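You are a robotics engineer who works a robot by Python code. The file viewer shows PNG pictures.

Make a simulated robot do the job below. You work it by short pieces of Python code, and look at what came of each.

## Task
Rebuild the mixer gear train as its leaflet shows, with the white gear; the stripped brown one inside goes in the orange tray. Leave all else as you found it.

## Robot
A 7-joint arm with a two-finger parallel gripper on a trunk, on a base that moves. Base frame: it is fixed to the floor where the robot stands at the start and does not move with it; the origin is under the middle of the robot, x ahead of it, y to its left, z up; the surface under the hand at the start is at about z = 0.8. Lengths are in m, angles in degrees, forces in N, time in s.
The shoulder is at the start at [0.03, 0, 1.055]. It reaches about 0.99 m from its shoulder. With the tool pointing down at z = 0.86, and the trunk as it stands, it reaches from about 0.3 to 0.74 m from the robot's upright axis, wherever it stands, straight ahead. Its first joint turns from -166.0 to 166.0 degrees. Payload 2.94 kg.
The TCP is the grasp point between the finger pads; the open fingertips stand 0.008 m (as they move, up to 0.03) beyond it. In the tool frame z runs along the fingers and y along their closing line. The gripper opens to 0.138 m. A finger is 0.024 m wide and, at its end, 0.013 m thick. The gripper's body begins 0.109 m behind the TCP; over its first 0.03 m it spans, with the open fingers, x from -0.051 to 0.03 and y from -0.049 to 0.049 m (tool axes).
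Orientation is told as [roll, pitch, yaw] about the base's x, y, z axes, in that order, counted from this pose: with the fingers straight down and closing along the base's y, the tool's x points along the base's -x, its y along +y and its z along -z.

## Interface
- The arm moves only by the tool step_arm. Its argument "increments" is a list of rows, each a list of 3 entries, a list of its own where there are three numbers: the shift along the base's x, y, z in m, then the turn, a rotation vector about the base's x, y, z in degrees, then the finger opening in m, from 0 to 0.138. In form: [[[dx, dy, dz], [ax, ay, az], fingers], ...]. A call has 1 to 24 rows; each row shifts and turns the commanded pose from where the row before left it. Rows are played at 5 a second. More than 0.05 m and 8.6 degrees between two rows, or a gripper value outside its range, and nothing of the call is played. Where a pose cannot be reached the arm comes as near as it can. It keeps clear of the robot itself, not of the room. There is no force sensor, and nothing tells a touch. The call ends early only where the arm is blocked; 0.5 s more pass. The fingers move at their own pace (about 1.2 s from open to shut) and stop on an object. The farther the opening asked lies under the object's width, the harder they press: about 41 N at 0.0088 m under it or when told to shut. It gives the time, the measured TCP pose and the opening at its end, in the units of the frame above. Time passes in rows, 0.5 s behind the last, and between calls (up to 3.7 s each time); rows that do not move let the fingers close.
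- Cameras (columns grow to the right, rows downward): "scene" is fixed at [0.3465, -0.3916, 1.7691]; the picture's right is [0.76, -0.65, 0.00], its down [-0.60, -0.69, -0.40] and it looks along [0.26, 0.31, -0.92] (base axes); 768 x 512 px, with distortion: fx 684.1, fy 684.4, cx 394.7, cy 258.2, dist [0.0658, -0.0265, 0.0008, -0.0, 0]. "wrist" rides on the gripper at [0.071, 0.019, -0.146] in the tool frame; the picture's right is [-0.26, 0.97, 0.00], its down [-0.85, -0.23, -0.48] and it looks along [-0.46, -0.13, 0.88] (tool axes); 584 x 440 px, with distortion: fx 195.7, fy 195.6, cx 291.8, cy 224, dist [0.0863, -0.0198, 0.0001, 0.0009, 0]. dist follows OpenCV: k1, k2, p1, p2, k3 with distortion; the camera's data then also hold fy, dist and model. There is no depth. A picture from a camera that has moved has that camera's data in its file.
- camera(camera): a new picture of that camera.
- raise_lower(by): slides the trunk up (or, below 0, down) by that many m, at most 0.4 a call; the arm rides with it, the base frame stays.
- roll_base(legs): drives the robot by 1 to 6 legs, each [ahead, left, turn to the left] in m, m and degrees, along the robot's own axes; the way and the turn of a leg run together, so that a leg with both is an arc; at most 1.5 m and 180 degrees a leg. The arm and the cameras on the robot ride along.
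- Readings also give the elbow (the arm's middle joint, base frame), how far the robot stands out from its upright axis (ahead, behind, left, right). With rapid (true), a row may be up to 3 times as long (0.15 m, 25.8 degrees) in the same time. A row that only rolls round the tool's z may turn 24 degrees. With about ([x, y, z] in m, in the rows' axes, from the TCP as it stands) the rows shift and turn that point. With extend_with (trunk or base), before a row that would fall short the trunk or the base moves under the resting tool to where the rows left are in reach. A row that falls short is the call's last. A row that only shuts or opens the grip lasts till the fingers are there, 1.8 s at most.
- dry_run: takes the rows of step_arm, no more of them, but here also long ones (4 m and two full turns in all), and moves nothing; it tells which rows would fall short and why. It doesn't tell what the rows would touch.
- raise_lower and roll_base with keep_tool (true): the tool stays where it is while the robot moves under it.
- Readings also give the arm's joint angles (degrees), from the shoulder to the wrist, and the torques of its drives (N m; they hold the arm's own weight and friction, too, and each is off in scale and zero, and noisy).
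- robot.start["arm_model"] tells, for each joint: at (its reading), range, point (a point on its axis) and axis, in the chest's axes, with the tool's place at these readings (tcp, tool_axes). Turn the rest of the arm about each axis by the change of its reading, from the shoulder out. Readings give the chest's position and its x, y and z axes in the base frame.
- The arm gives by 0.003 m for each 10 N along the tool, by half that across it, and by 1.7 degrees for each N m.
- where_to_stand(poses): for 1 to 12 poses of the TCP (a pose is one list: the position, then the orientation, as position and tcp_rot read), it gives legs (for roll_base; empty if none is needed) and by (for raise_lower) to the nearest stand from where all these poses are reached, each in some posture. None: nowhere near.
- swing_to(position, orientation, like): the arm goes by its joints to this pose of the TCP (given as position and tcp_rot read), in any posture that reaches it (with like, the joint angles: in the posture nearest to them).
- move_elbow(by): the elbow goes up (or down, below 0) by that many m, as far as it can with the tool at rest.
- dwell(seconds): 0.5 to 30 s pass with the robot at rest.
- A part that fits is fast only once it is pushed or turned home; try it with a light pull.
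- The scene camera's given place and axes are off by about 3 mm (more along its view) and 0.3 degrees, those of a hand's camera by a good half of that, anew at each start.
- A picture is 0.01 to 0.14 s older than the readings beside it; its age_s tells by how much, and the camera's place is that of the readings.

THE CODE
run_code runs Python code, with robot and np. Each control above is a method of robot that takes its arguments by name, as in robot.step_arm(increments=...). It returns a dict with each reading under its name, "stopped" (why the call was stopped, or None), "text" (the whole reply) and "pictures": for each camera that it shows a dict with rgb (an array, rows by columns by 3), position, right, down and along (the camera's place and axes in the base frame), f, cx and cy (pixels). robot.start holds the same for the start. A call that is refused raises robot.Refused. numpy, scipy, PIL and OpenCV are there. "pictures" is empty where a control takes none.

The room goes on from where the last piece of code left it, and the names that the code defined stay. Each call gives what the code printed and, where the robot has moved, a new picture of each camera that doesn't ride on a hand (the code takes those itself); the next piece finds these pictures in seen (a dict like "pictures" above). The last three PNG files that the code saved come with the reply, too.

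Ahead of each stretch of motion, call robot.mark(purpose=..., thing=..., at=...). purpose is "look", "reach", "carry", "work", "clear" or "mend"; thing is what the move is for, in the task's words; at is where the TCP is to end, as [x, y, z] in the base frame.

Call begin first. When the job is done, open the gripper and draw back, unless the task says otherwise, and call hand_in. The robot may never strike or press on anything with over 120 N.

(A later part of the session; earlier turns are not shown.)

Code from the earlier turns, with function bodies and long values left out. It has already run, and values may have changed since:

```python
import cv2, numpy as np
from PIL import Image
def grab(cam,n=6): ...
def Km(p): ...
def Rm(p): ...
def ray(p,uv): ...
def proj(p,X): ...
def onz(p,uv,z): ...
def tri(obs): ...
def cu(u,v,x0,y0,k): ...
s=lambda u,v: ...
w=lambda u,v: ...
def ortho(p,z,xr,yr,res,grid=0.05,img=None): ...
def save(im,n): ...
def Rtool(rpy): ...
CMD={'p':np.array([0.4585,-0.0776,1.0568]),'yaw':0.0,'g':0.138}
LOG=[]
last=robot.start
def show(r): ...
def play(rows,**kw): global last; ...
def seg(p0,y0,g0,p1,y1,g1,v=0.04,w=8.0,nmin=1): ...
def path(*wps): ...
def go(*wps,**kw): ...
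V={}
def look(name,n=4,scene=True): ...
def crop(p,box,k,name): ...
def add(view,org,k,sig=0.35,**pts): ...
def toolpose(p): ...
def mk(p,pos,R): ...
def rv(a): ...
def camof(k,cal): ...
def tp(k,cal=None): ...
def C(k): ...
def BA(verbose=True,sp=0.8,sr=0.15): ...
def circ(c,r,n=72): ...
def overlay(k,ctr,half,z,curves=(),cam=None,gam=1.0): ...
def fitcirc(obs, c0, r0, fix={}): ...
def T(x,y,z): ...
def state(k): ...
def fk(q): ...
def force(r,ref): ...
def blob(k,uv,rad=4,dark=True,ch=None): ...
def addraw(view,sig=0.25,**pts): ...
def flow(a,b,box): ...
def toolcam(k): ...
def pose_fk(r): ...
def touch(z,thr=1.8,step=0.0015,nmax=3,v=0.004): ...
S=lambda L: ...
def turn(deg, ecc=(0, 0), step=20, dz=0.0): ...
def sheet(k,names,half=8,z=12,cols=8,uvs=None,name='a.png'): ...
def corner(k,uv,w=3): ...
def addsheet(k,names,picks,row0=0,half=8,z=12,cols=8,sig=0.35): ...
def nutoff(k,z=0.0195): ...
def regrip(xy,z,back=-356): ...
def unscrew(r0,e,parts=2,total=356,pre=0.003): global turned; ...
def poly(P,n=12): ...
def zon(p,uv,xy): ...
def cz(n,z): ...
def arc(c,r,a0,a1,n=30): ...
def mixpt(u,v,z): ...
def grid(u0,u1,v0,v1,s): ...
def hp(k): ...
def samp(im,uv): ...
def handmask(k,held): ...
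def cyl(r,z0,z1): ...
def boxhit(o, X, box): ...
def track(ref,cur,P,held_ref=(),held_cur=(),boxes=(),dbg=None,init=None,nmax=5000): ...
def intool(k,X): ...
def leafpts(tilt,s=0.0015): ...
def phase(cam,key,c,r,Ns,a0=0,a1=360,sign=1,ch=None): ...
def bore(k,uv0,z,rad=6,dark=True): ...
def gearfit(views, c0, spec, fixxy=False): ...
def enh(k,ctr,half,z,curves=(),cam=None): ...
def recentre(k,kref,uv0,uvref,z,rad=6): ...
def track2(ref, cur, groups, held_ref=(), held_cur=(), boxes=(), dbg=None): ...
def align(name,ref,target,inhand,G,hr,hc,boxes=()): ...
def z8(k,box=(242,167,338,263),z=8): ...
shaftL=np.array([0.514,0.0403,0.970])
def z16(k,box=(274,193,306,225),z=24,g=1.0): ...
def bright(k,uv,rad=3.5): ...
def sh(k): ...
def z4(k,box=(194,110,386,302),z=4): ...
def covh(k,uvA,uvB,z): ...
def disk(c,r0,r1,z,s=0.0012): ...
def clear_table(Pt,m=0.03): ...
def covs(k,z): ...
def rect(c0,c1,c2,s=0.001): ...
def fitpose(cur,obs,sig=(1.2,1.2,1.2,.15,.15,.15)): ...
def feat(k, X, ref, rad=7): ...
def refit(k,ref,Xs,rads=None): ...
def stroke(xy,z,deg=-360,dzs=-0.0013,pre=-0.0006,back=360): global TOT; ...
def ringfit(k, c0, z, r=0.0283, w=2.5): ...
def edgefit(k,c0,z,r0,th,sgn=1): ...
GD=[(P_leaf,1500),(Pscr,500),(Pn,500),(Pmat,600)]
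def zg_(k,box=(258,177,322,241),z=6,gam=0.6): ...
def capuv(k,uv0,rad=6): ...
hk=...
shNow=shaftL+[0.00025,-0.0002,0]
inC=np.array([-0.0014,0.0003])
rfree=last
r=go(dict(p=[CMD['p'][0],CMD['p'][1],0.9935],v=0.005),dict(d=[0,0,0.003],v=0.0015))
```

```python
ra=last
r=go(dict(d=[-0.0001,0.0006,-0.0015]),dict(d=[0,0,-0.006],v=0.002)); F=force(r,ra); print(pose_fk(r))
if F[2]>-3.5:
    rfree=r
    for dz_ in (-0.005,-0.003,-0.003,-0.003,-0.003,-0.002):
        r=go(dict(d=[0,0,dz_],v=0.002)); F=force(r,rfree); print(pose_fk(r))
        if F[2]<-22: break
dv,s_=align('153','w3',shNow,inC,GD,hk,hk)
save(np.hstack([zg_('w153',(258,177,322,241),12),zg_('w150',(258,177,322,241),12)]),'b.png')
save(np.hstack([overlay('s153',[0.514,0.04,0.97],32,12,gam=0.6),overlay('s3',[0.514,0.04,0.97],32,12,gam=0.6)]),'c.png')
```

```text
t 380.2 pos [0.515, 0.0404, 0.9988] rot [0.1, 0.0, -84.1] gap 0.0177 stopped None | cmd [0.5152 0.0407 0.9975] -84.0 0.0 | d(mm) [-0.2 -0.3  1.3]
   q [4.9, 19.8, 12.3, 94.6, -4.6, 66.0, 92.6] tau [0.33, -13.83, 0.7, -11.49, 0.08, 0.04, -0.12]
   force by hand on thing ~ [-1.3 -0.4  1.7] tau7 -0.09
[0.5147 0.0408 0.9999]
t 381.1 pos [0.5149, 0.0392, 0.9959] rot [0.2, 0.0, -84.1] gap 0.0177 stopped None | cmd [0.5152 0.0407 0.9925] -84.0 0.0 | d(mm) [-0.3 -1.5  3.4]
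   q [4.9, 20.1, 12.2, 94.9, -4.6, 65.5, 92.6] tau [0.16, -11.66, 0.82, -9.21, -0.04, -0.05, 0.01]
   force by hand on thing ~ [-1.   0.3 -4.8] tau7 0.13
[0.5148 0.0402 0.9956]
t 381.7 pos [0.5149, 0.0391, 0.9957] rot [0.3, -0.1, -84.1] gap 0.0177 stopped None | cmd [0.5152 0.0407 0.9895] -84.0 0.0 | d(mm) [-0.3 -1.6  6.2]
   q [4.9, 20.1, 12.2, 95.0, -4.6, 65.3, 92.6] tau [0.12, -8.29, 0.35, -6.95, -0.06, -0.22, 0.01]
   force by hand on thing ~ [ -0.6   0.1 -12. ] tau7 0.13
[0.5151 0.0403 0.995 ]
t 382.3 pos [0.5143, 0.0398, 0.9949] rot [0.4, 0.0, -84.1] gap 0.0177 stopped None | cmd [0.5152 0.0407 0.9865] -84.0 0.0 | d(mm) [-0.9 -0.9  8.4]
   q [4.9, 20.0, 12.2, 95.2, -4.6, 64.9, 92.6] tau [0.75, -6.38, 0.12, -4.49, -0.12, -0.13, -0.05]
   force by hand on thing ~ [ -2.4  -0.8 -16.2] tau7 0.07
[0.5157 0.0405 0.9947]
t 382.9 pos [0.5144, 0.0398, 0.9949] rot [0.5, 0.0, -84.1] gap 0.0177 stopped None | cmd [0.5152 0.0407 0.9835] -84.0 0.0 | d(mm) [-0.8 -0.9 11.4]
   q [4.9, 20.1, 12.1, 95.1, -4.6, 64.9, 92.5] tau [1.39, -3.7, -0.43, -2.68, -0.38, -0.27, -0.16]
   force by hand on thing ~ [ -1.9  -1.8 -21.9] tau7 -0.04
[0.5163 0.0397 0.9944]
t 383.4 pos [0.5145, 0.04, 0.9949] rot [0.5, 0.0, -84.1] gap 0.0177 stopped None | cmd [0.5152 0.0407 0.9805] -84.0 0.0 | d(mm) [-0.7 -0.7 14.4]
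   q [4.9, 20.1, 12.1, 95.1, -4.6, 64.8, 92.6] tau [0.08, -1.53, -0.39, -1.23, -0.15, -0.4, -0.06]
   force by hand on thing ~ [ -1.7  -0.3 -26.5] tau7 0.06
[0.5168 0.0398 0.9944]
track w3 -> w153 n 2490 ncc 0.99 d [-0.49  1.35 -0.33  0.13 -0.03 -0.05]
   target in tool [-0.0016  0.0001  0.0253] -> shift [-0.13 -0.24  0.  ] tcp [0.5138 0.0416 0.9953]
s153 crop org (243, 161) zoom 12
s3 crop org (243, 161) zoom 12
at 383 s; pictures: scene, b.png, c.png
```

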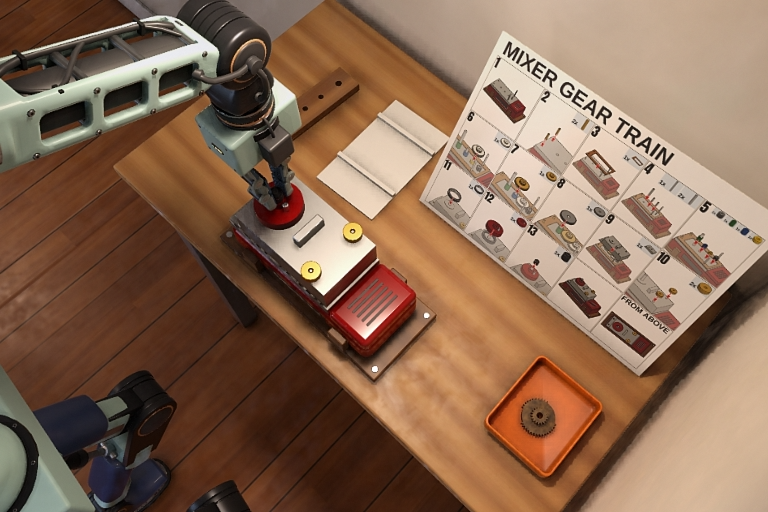

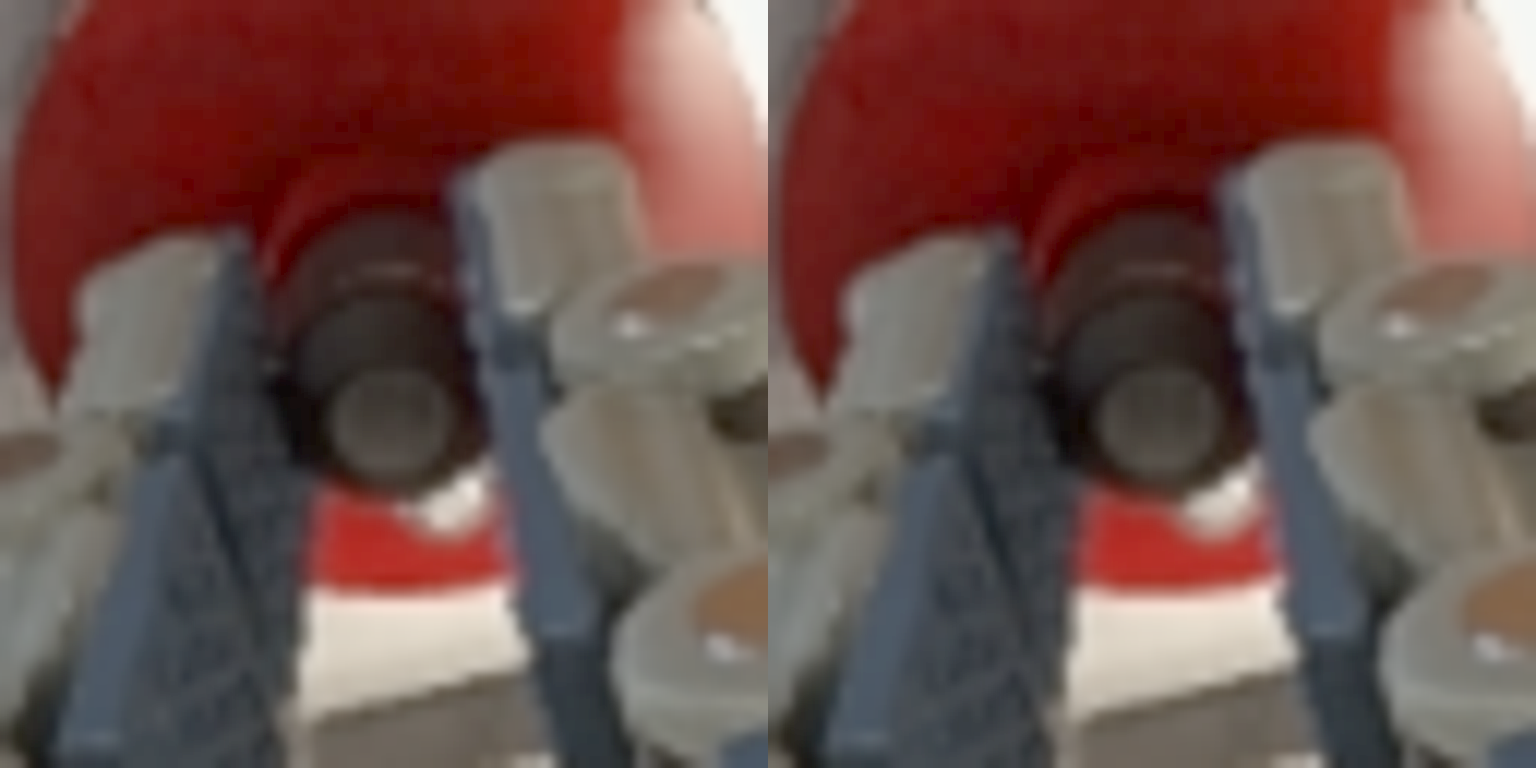

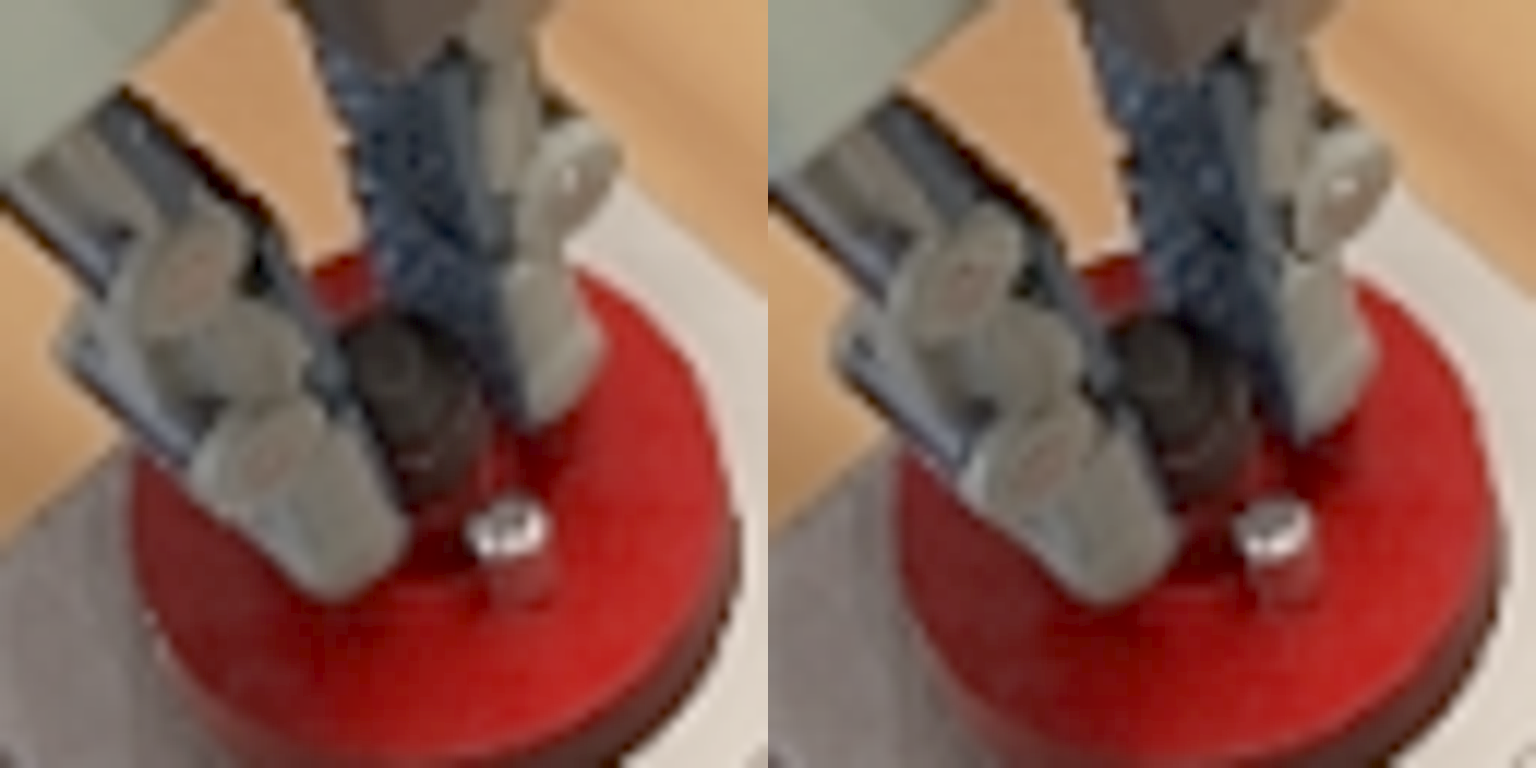

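```python
free=[r_ for c_,r_ in LOG if abs(r_['finger_gap']-0.0177)<0.0003 and c_['p'][2]>0.9960 and c_['p'][2]<1.012 and c_['p'][1]<0.1 and c_['g']==0]
base={'joint torques':np.mean([r_['joint torques'] for r_ in free],0)}; print(len(free),base['joint torques'].round(2),np.std([r_['joint torques'] for r_ in free],0).round(2))
def avgread(n=6):
    rs=[robot.camera(camera='wrist') for i in range(n)]
    if 'joint torques' not in rs[0]: return last
    T=np.array([x['joint torques'] for x in rs]); 
    return {'joint torques':T.mean(0),'joint angles':np.mean([x['joint angles'] for x in rs],0),'sd':T.std(0)}
a_=avgread(); print(a_.get('sd')); force(a_,base)
r=go(dict(p=[CMD['p'][0],CMD['p'][1],0.9895],v=0.003),dict(d=[0,0,0.002],v=0.001)); F=force(avgread(),base); print(pose_fk(r))
for i in range(5):
    if F[2]>3.0 or pose_fk(r)[2]>0.9968: break
    r=go(dict(d=[0,0,0.001],v=0.0005)); F=force(avgread(),base); print(pose_fk(r))
dv,s_=align('154','w3',shNow,inC,GD,hk,hk)
save(np.hstack([zg_('w154',(258,177,322,241),12),zg_('w153',(258,177,322,241),12)]),'b.png')
```

```text
9 [  0.16 -13.34   0.68 -11.79   0.1    0.13  -0.04] [0.29 1.14 0.23 0.67 0.13 0.27 0.05]
None
   force by hand on thing ~ [ -2.5  -0.5 -25.7] tau7 -0.02
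t 384.6 pos [0.5144, 0.0399, 0.9949] rot [0.2, 0.1, -84.2] gap 0.0177 stopped None | cmd [0.5152 0.0407 0.9915] -84.0 0.0 | d(mm) [-0.8 -0.8  3.4]
   q [4.9, 19.9, 12.1, 95.2, -4.4, 65.1, 92.4] tau [0.52, -13.17, 0.35, -10.02, -0.12, 0.36, -0.16]
   force by hand on thing ~ [-2.8 -0.9 -0.7] tau7 -0.12
[0.5148 0.0404 0.9955]
t 385.1 pos [0.5144, 0.0399, 0.9949] rot [0.1, 0.0, -84.2] gap 0.0177 stopped None | cmd [0.5152 0.0407 0.9925] -84.0 0.0 | d(mm) [-0.8 -0.8  2.4]
   q [4.8, 20.1, 12.1, 95.0, -4.4, 65.4, 92.5] tau [0.15, -12.5, 0.7, -11.56, -0.16, 0.38, -0.09]
   force by hand on thing ~ [ 0.1 -0.1 -1.5] tau7 -0.05
[0.5145 0.0411 0.9949]
t 385.6 pos [0.5144, 0.0399, 0.9949] rot [0.1, 0.0, -84.2] gap 0.0177 stopped None | cmd [0.5152 0.0407 0.9935] -84.0 0.0 | d(mm) [-0.8 -0.8  1.4]
   q [4.8, 20.0, 12.0, 95.0, -4.4, 65.4, 92.4] tau [1.32, -14.38, 0.34, -11.26, -0.17, 0.42, -0.15]
   force by hand on thing ~ [-2.3 -1.7  2. ] tau7 -0.11
[0.5146 0.0403 0.9957]
t 386.1 pos [0.5144, 0.0399, 0.9949] rot [0.1, 0.0, -84.2] gap 0.0177 stopped None | cmd [0.5152 0.0407 0.9945] -84.0 0.0 | d(mm) [-0.8 -0.8  0.4]
   q [4.9, 20.0, 12.1, 95.1, -4.4, 65.3, 92.4] tau [0.76, -13.84, 0.11, -11.74, -0.31, 0.46, -0.01]
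   force by hand on thing ~ [-1.  -1.4  1.2] tau7 0.03
[0.5144 0.0403 0.9952]
t 386.6 pos [0.5144, 0.0398, 0.9949] rot [0.1, 0.0, -84.2] gap 0.0177 stopped None | cmd [0.5152 0.0407 0.9955] -84.0 0.0 | d(mm) [-0.8 -0.9 -0.6]
   q [4.9, 20.0, 12.0, 95.1, -4.4, 65.4, 92.4] tau [0.87, -14.71, 0.17, -12.34, -0.36, 0.49, -0.02]
   force by hand on thing ~ [-1.1 -1.5  3. ] tau7 0.02
[0.514  0.0394 0.9952]
track w3 -> w154 n 2490 ncc 0.99 d [-1.49  0.72  0.32  0.03  0.01 -0.02]
   target in tool [-0.0017  0.0002  0.0252] -> shift [-0.04 -0.32  0.  ] tcp [0.5139 0.0417 0.9952]
at 387 s; pictures: scene, b.png
```

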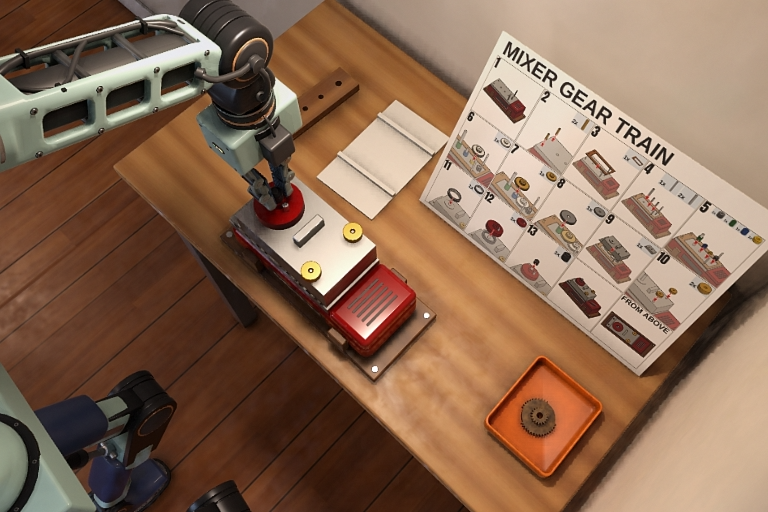

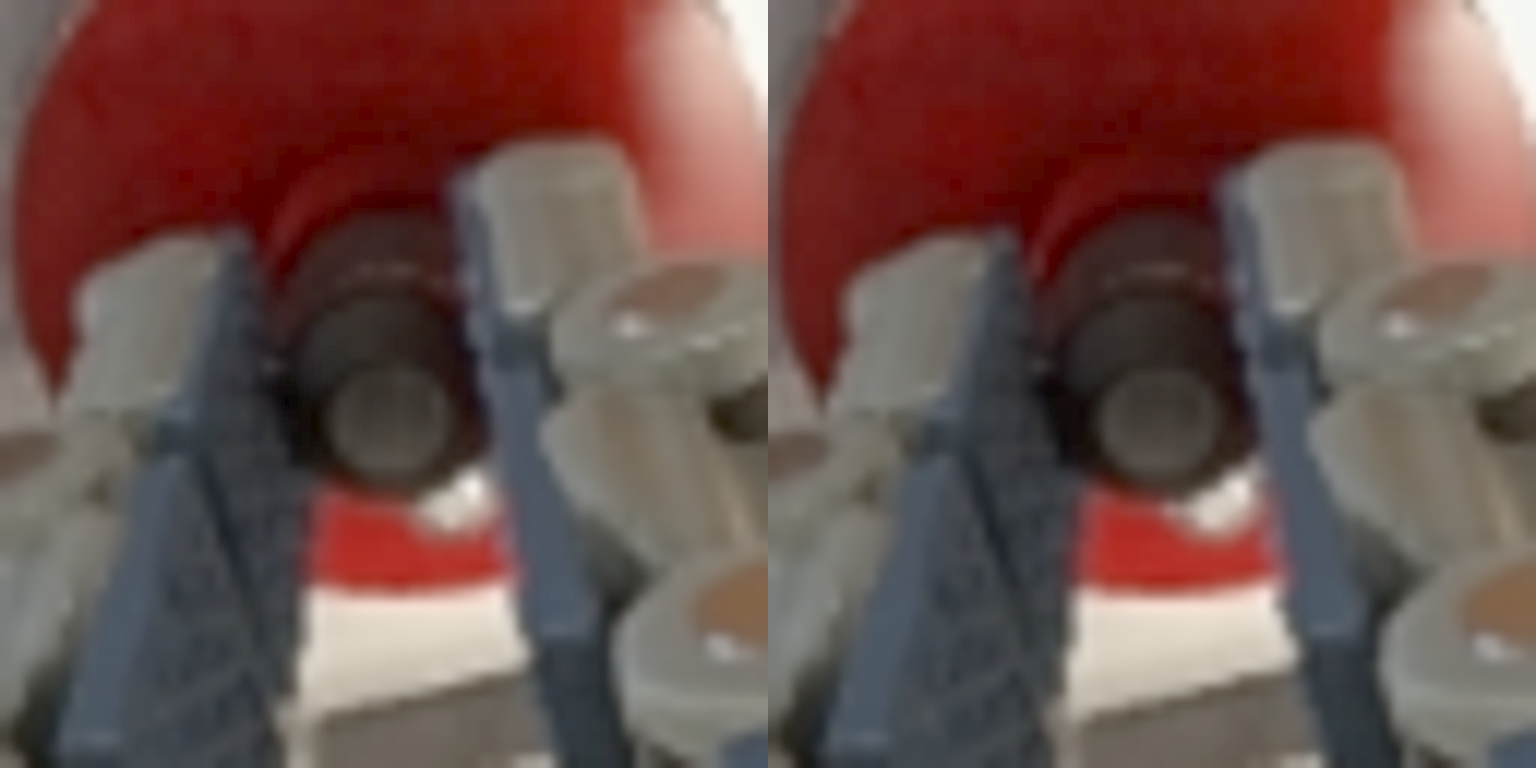

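```python
robot.mark(purpose='clear',thing='black cap',at=[0.45,0.10,1.09])
go(dict(d=[0,0,-0.0025]),dict(g=0.045),dict(p=[0.5145,0.0415,1.03],v=0.02),dict(p=[0.49,0.065,1.07],g=0.07),dict(p=[0.45,0.10,1.09],v=0.03))
look('155',n=6)
k0=[k for k in V if k[0]=='s'][0]; print(k0,[k for k in V if k[0]=='s'][:4])
save(np.vstack([V['s155']['rgb'],V[k0]['rgb']]),'a.png')
save(np.hstack([overlay('s155',[0.52,-0.01,0.94],96,4),overlay(k0,[0.52,-0.01,0.94],96,4)]),'b.png')
save(np.array(Image.fromarray(V['w155']['rgb']).resize((1168,880),Image.BICUBIC)),'c.png')
```

```text
t 389.0 pos [0.4499, 0.1017, 1.091] rot [0.2, 0.0, -84.0] gap 0.0695 stopped None | cmd [0.45 0.1  1.09] -84.0 0.07 | d(mm) [-0.1  1.7  1. ]
   q [-0.4, 7.6, 14.7, 95.4, -2.1, 77.0, 99.5] tau [0.51, -9.44, 0.43, -12.44, 0.18, 0.06, -0.1]
s0 ['s0', 's1', 's2', 's3']
s155 crop org (208, 130) zoom 4
s0 crop org (208, 130) zoom 4
at 389 s; pictures: scene, a.png, b.png, c.png
```

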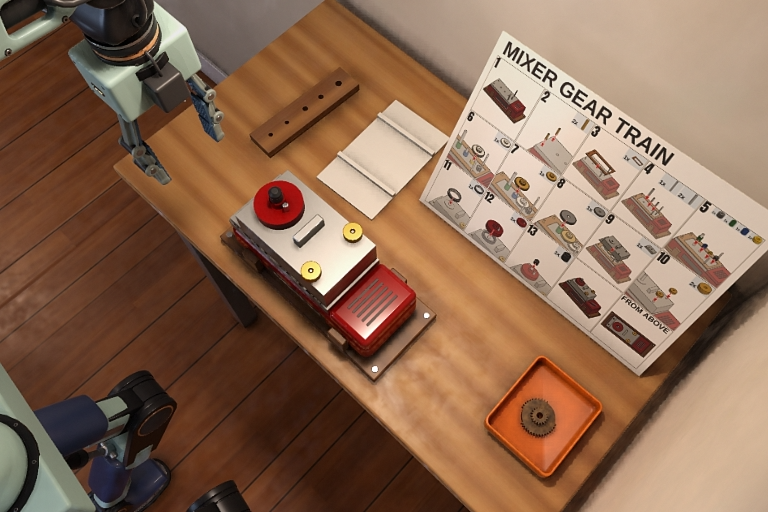

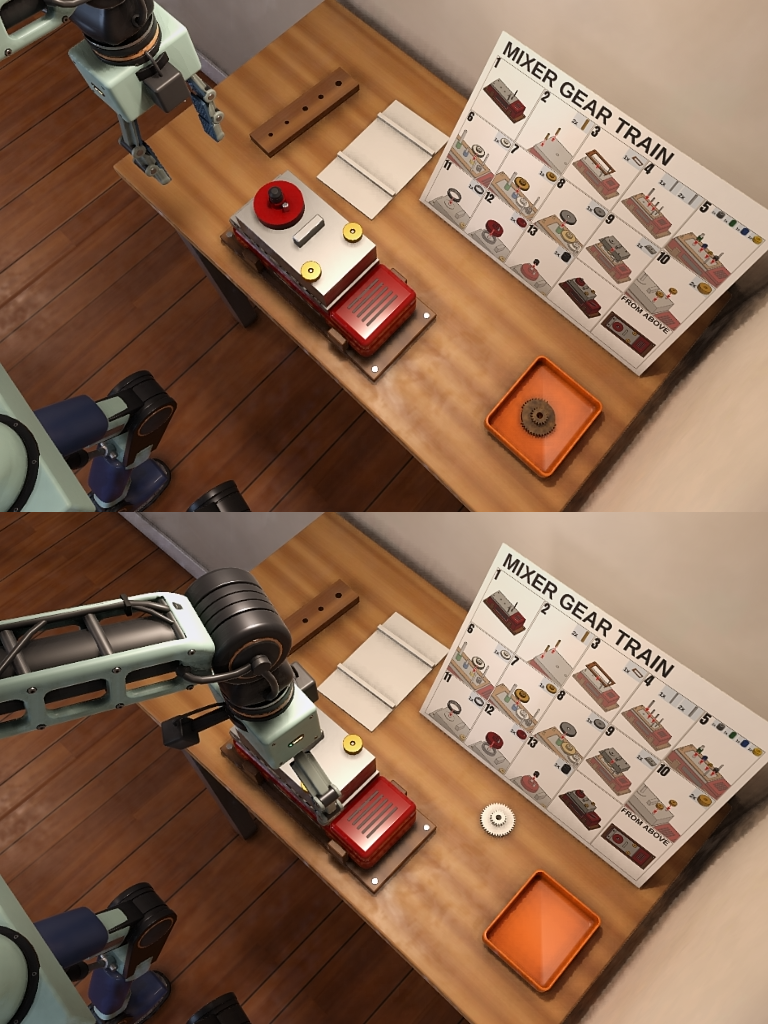

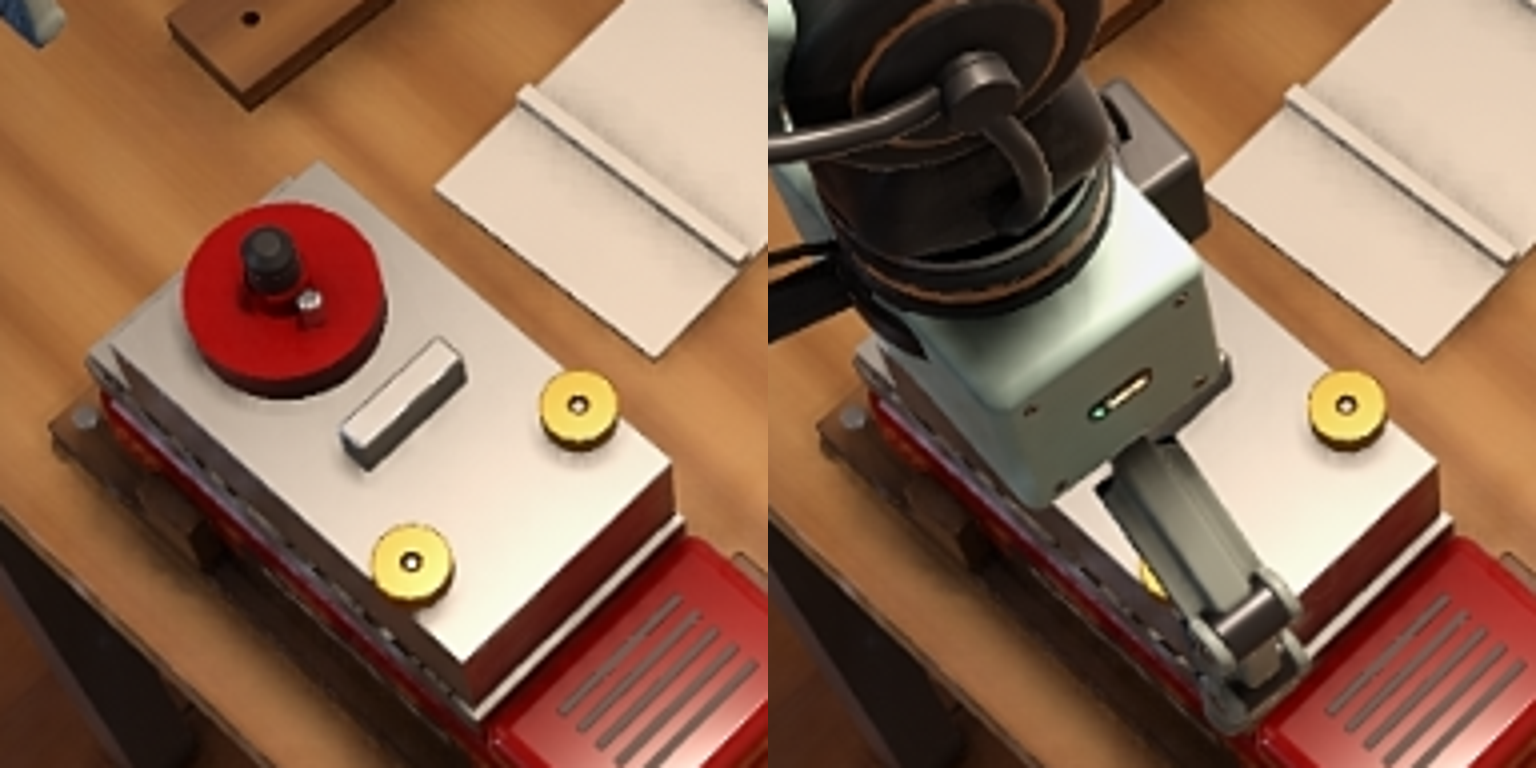

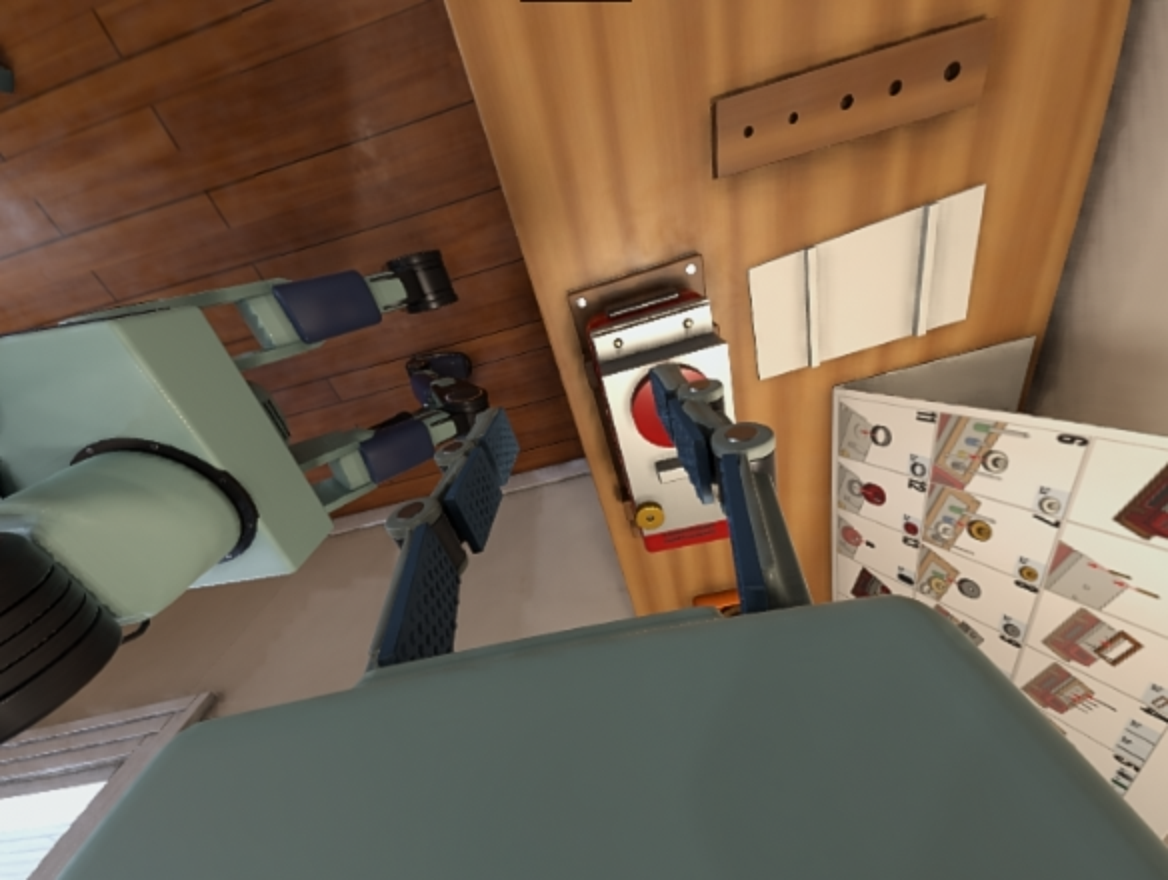

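```python
save(np.hstack([overlay(k,[0.514,0.04,0.965],24,10,[circ([0.5143,0.04,0.9785],0.005,16)],gam=0.6) for k in ('s155','s1','s2')]),'a.png')
save(np.hstack([overlay(k,(542,415),70,5) for k in ('s155','s0')]),'b.png')
```

```text
s155 crop org (251, 171) zoom 10
s1 crop org (251, 171) zoom 10
s2 crop org (251, 171) zoom 10
s155 crop org (472, 345) zoom 5
s0 crop org (472, 345) zoom 5
at 389 s; pictures: a.png, b.png
```

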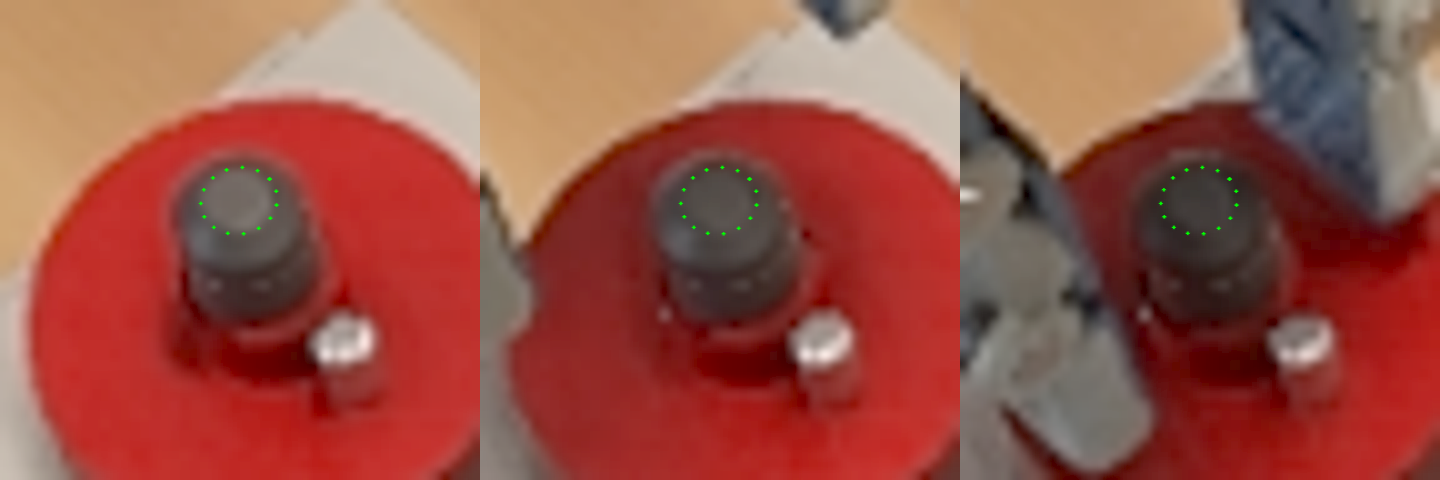

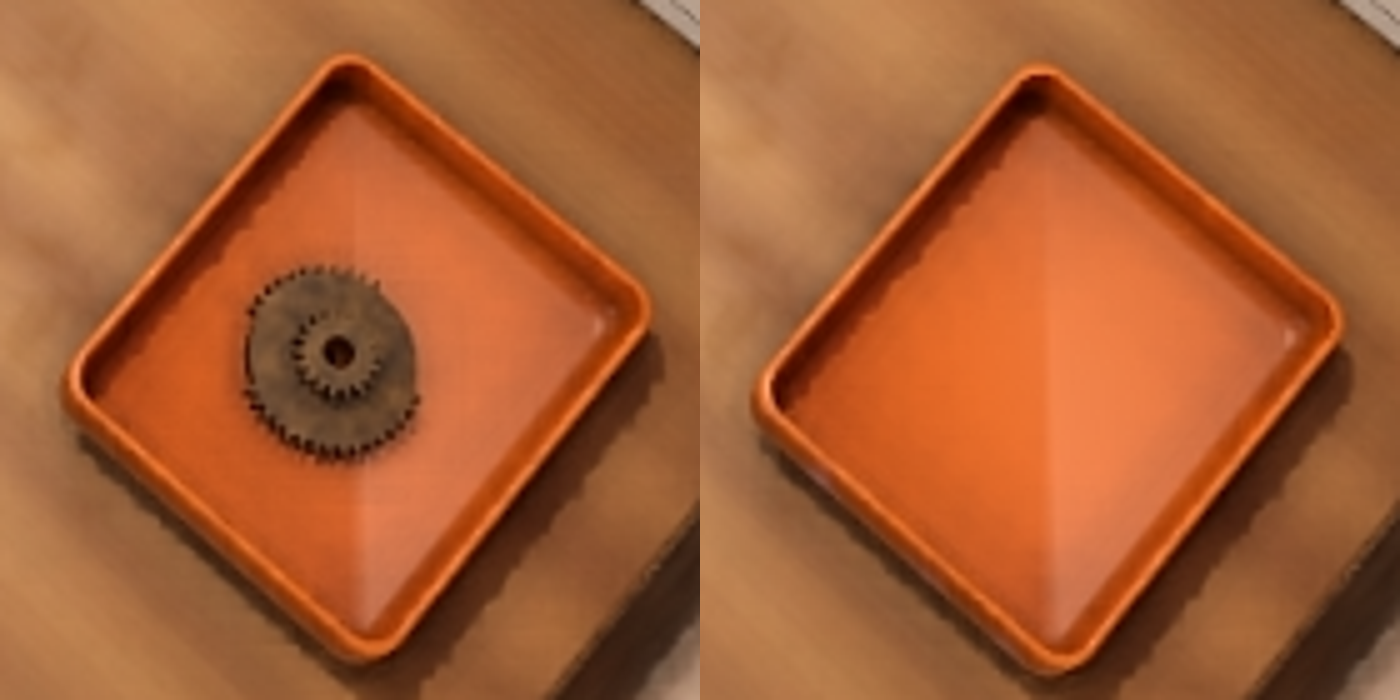

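Request:
hand_in()

```text
Handed in.
```

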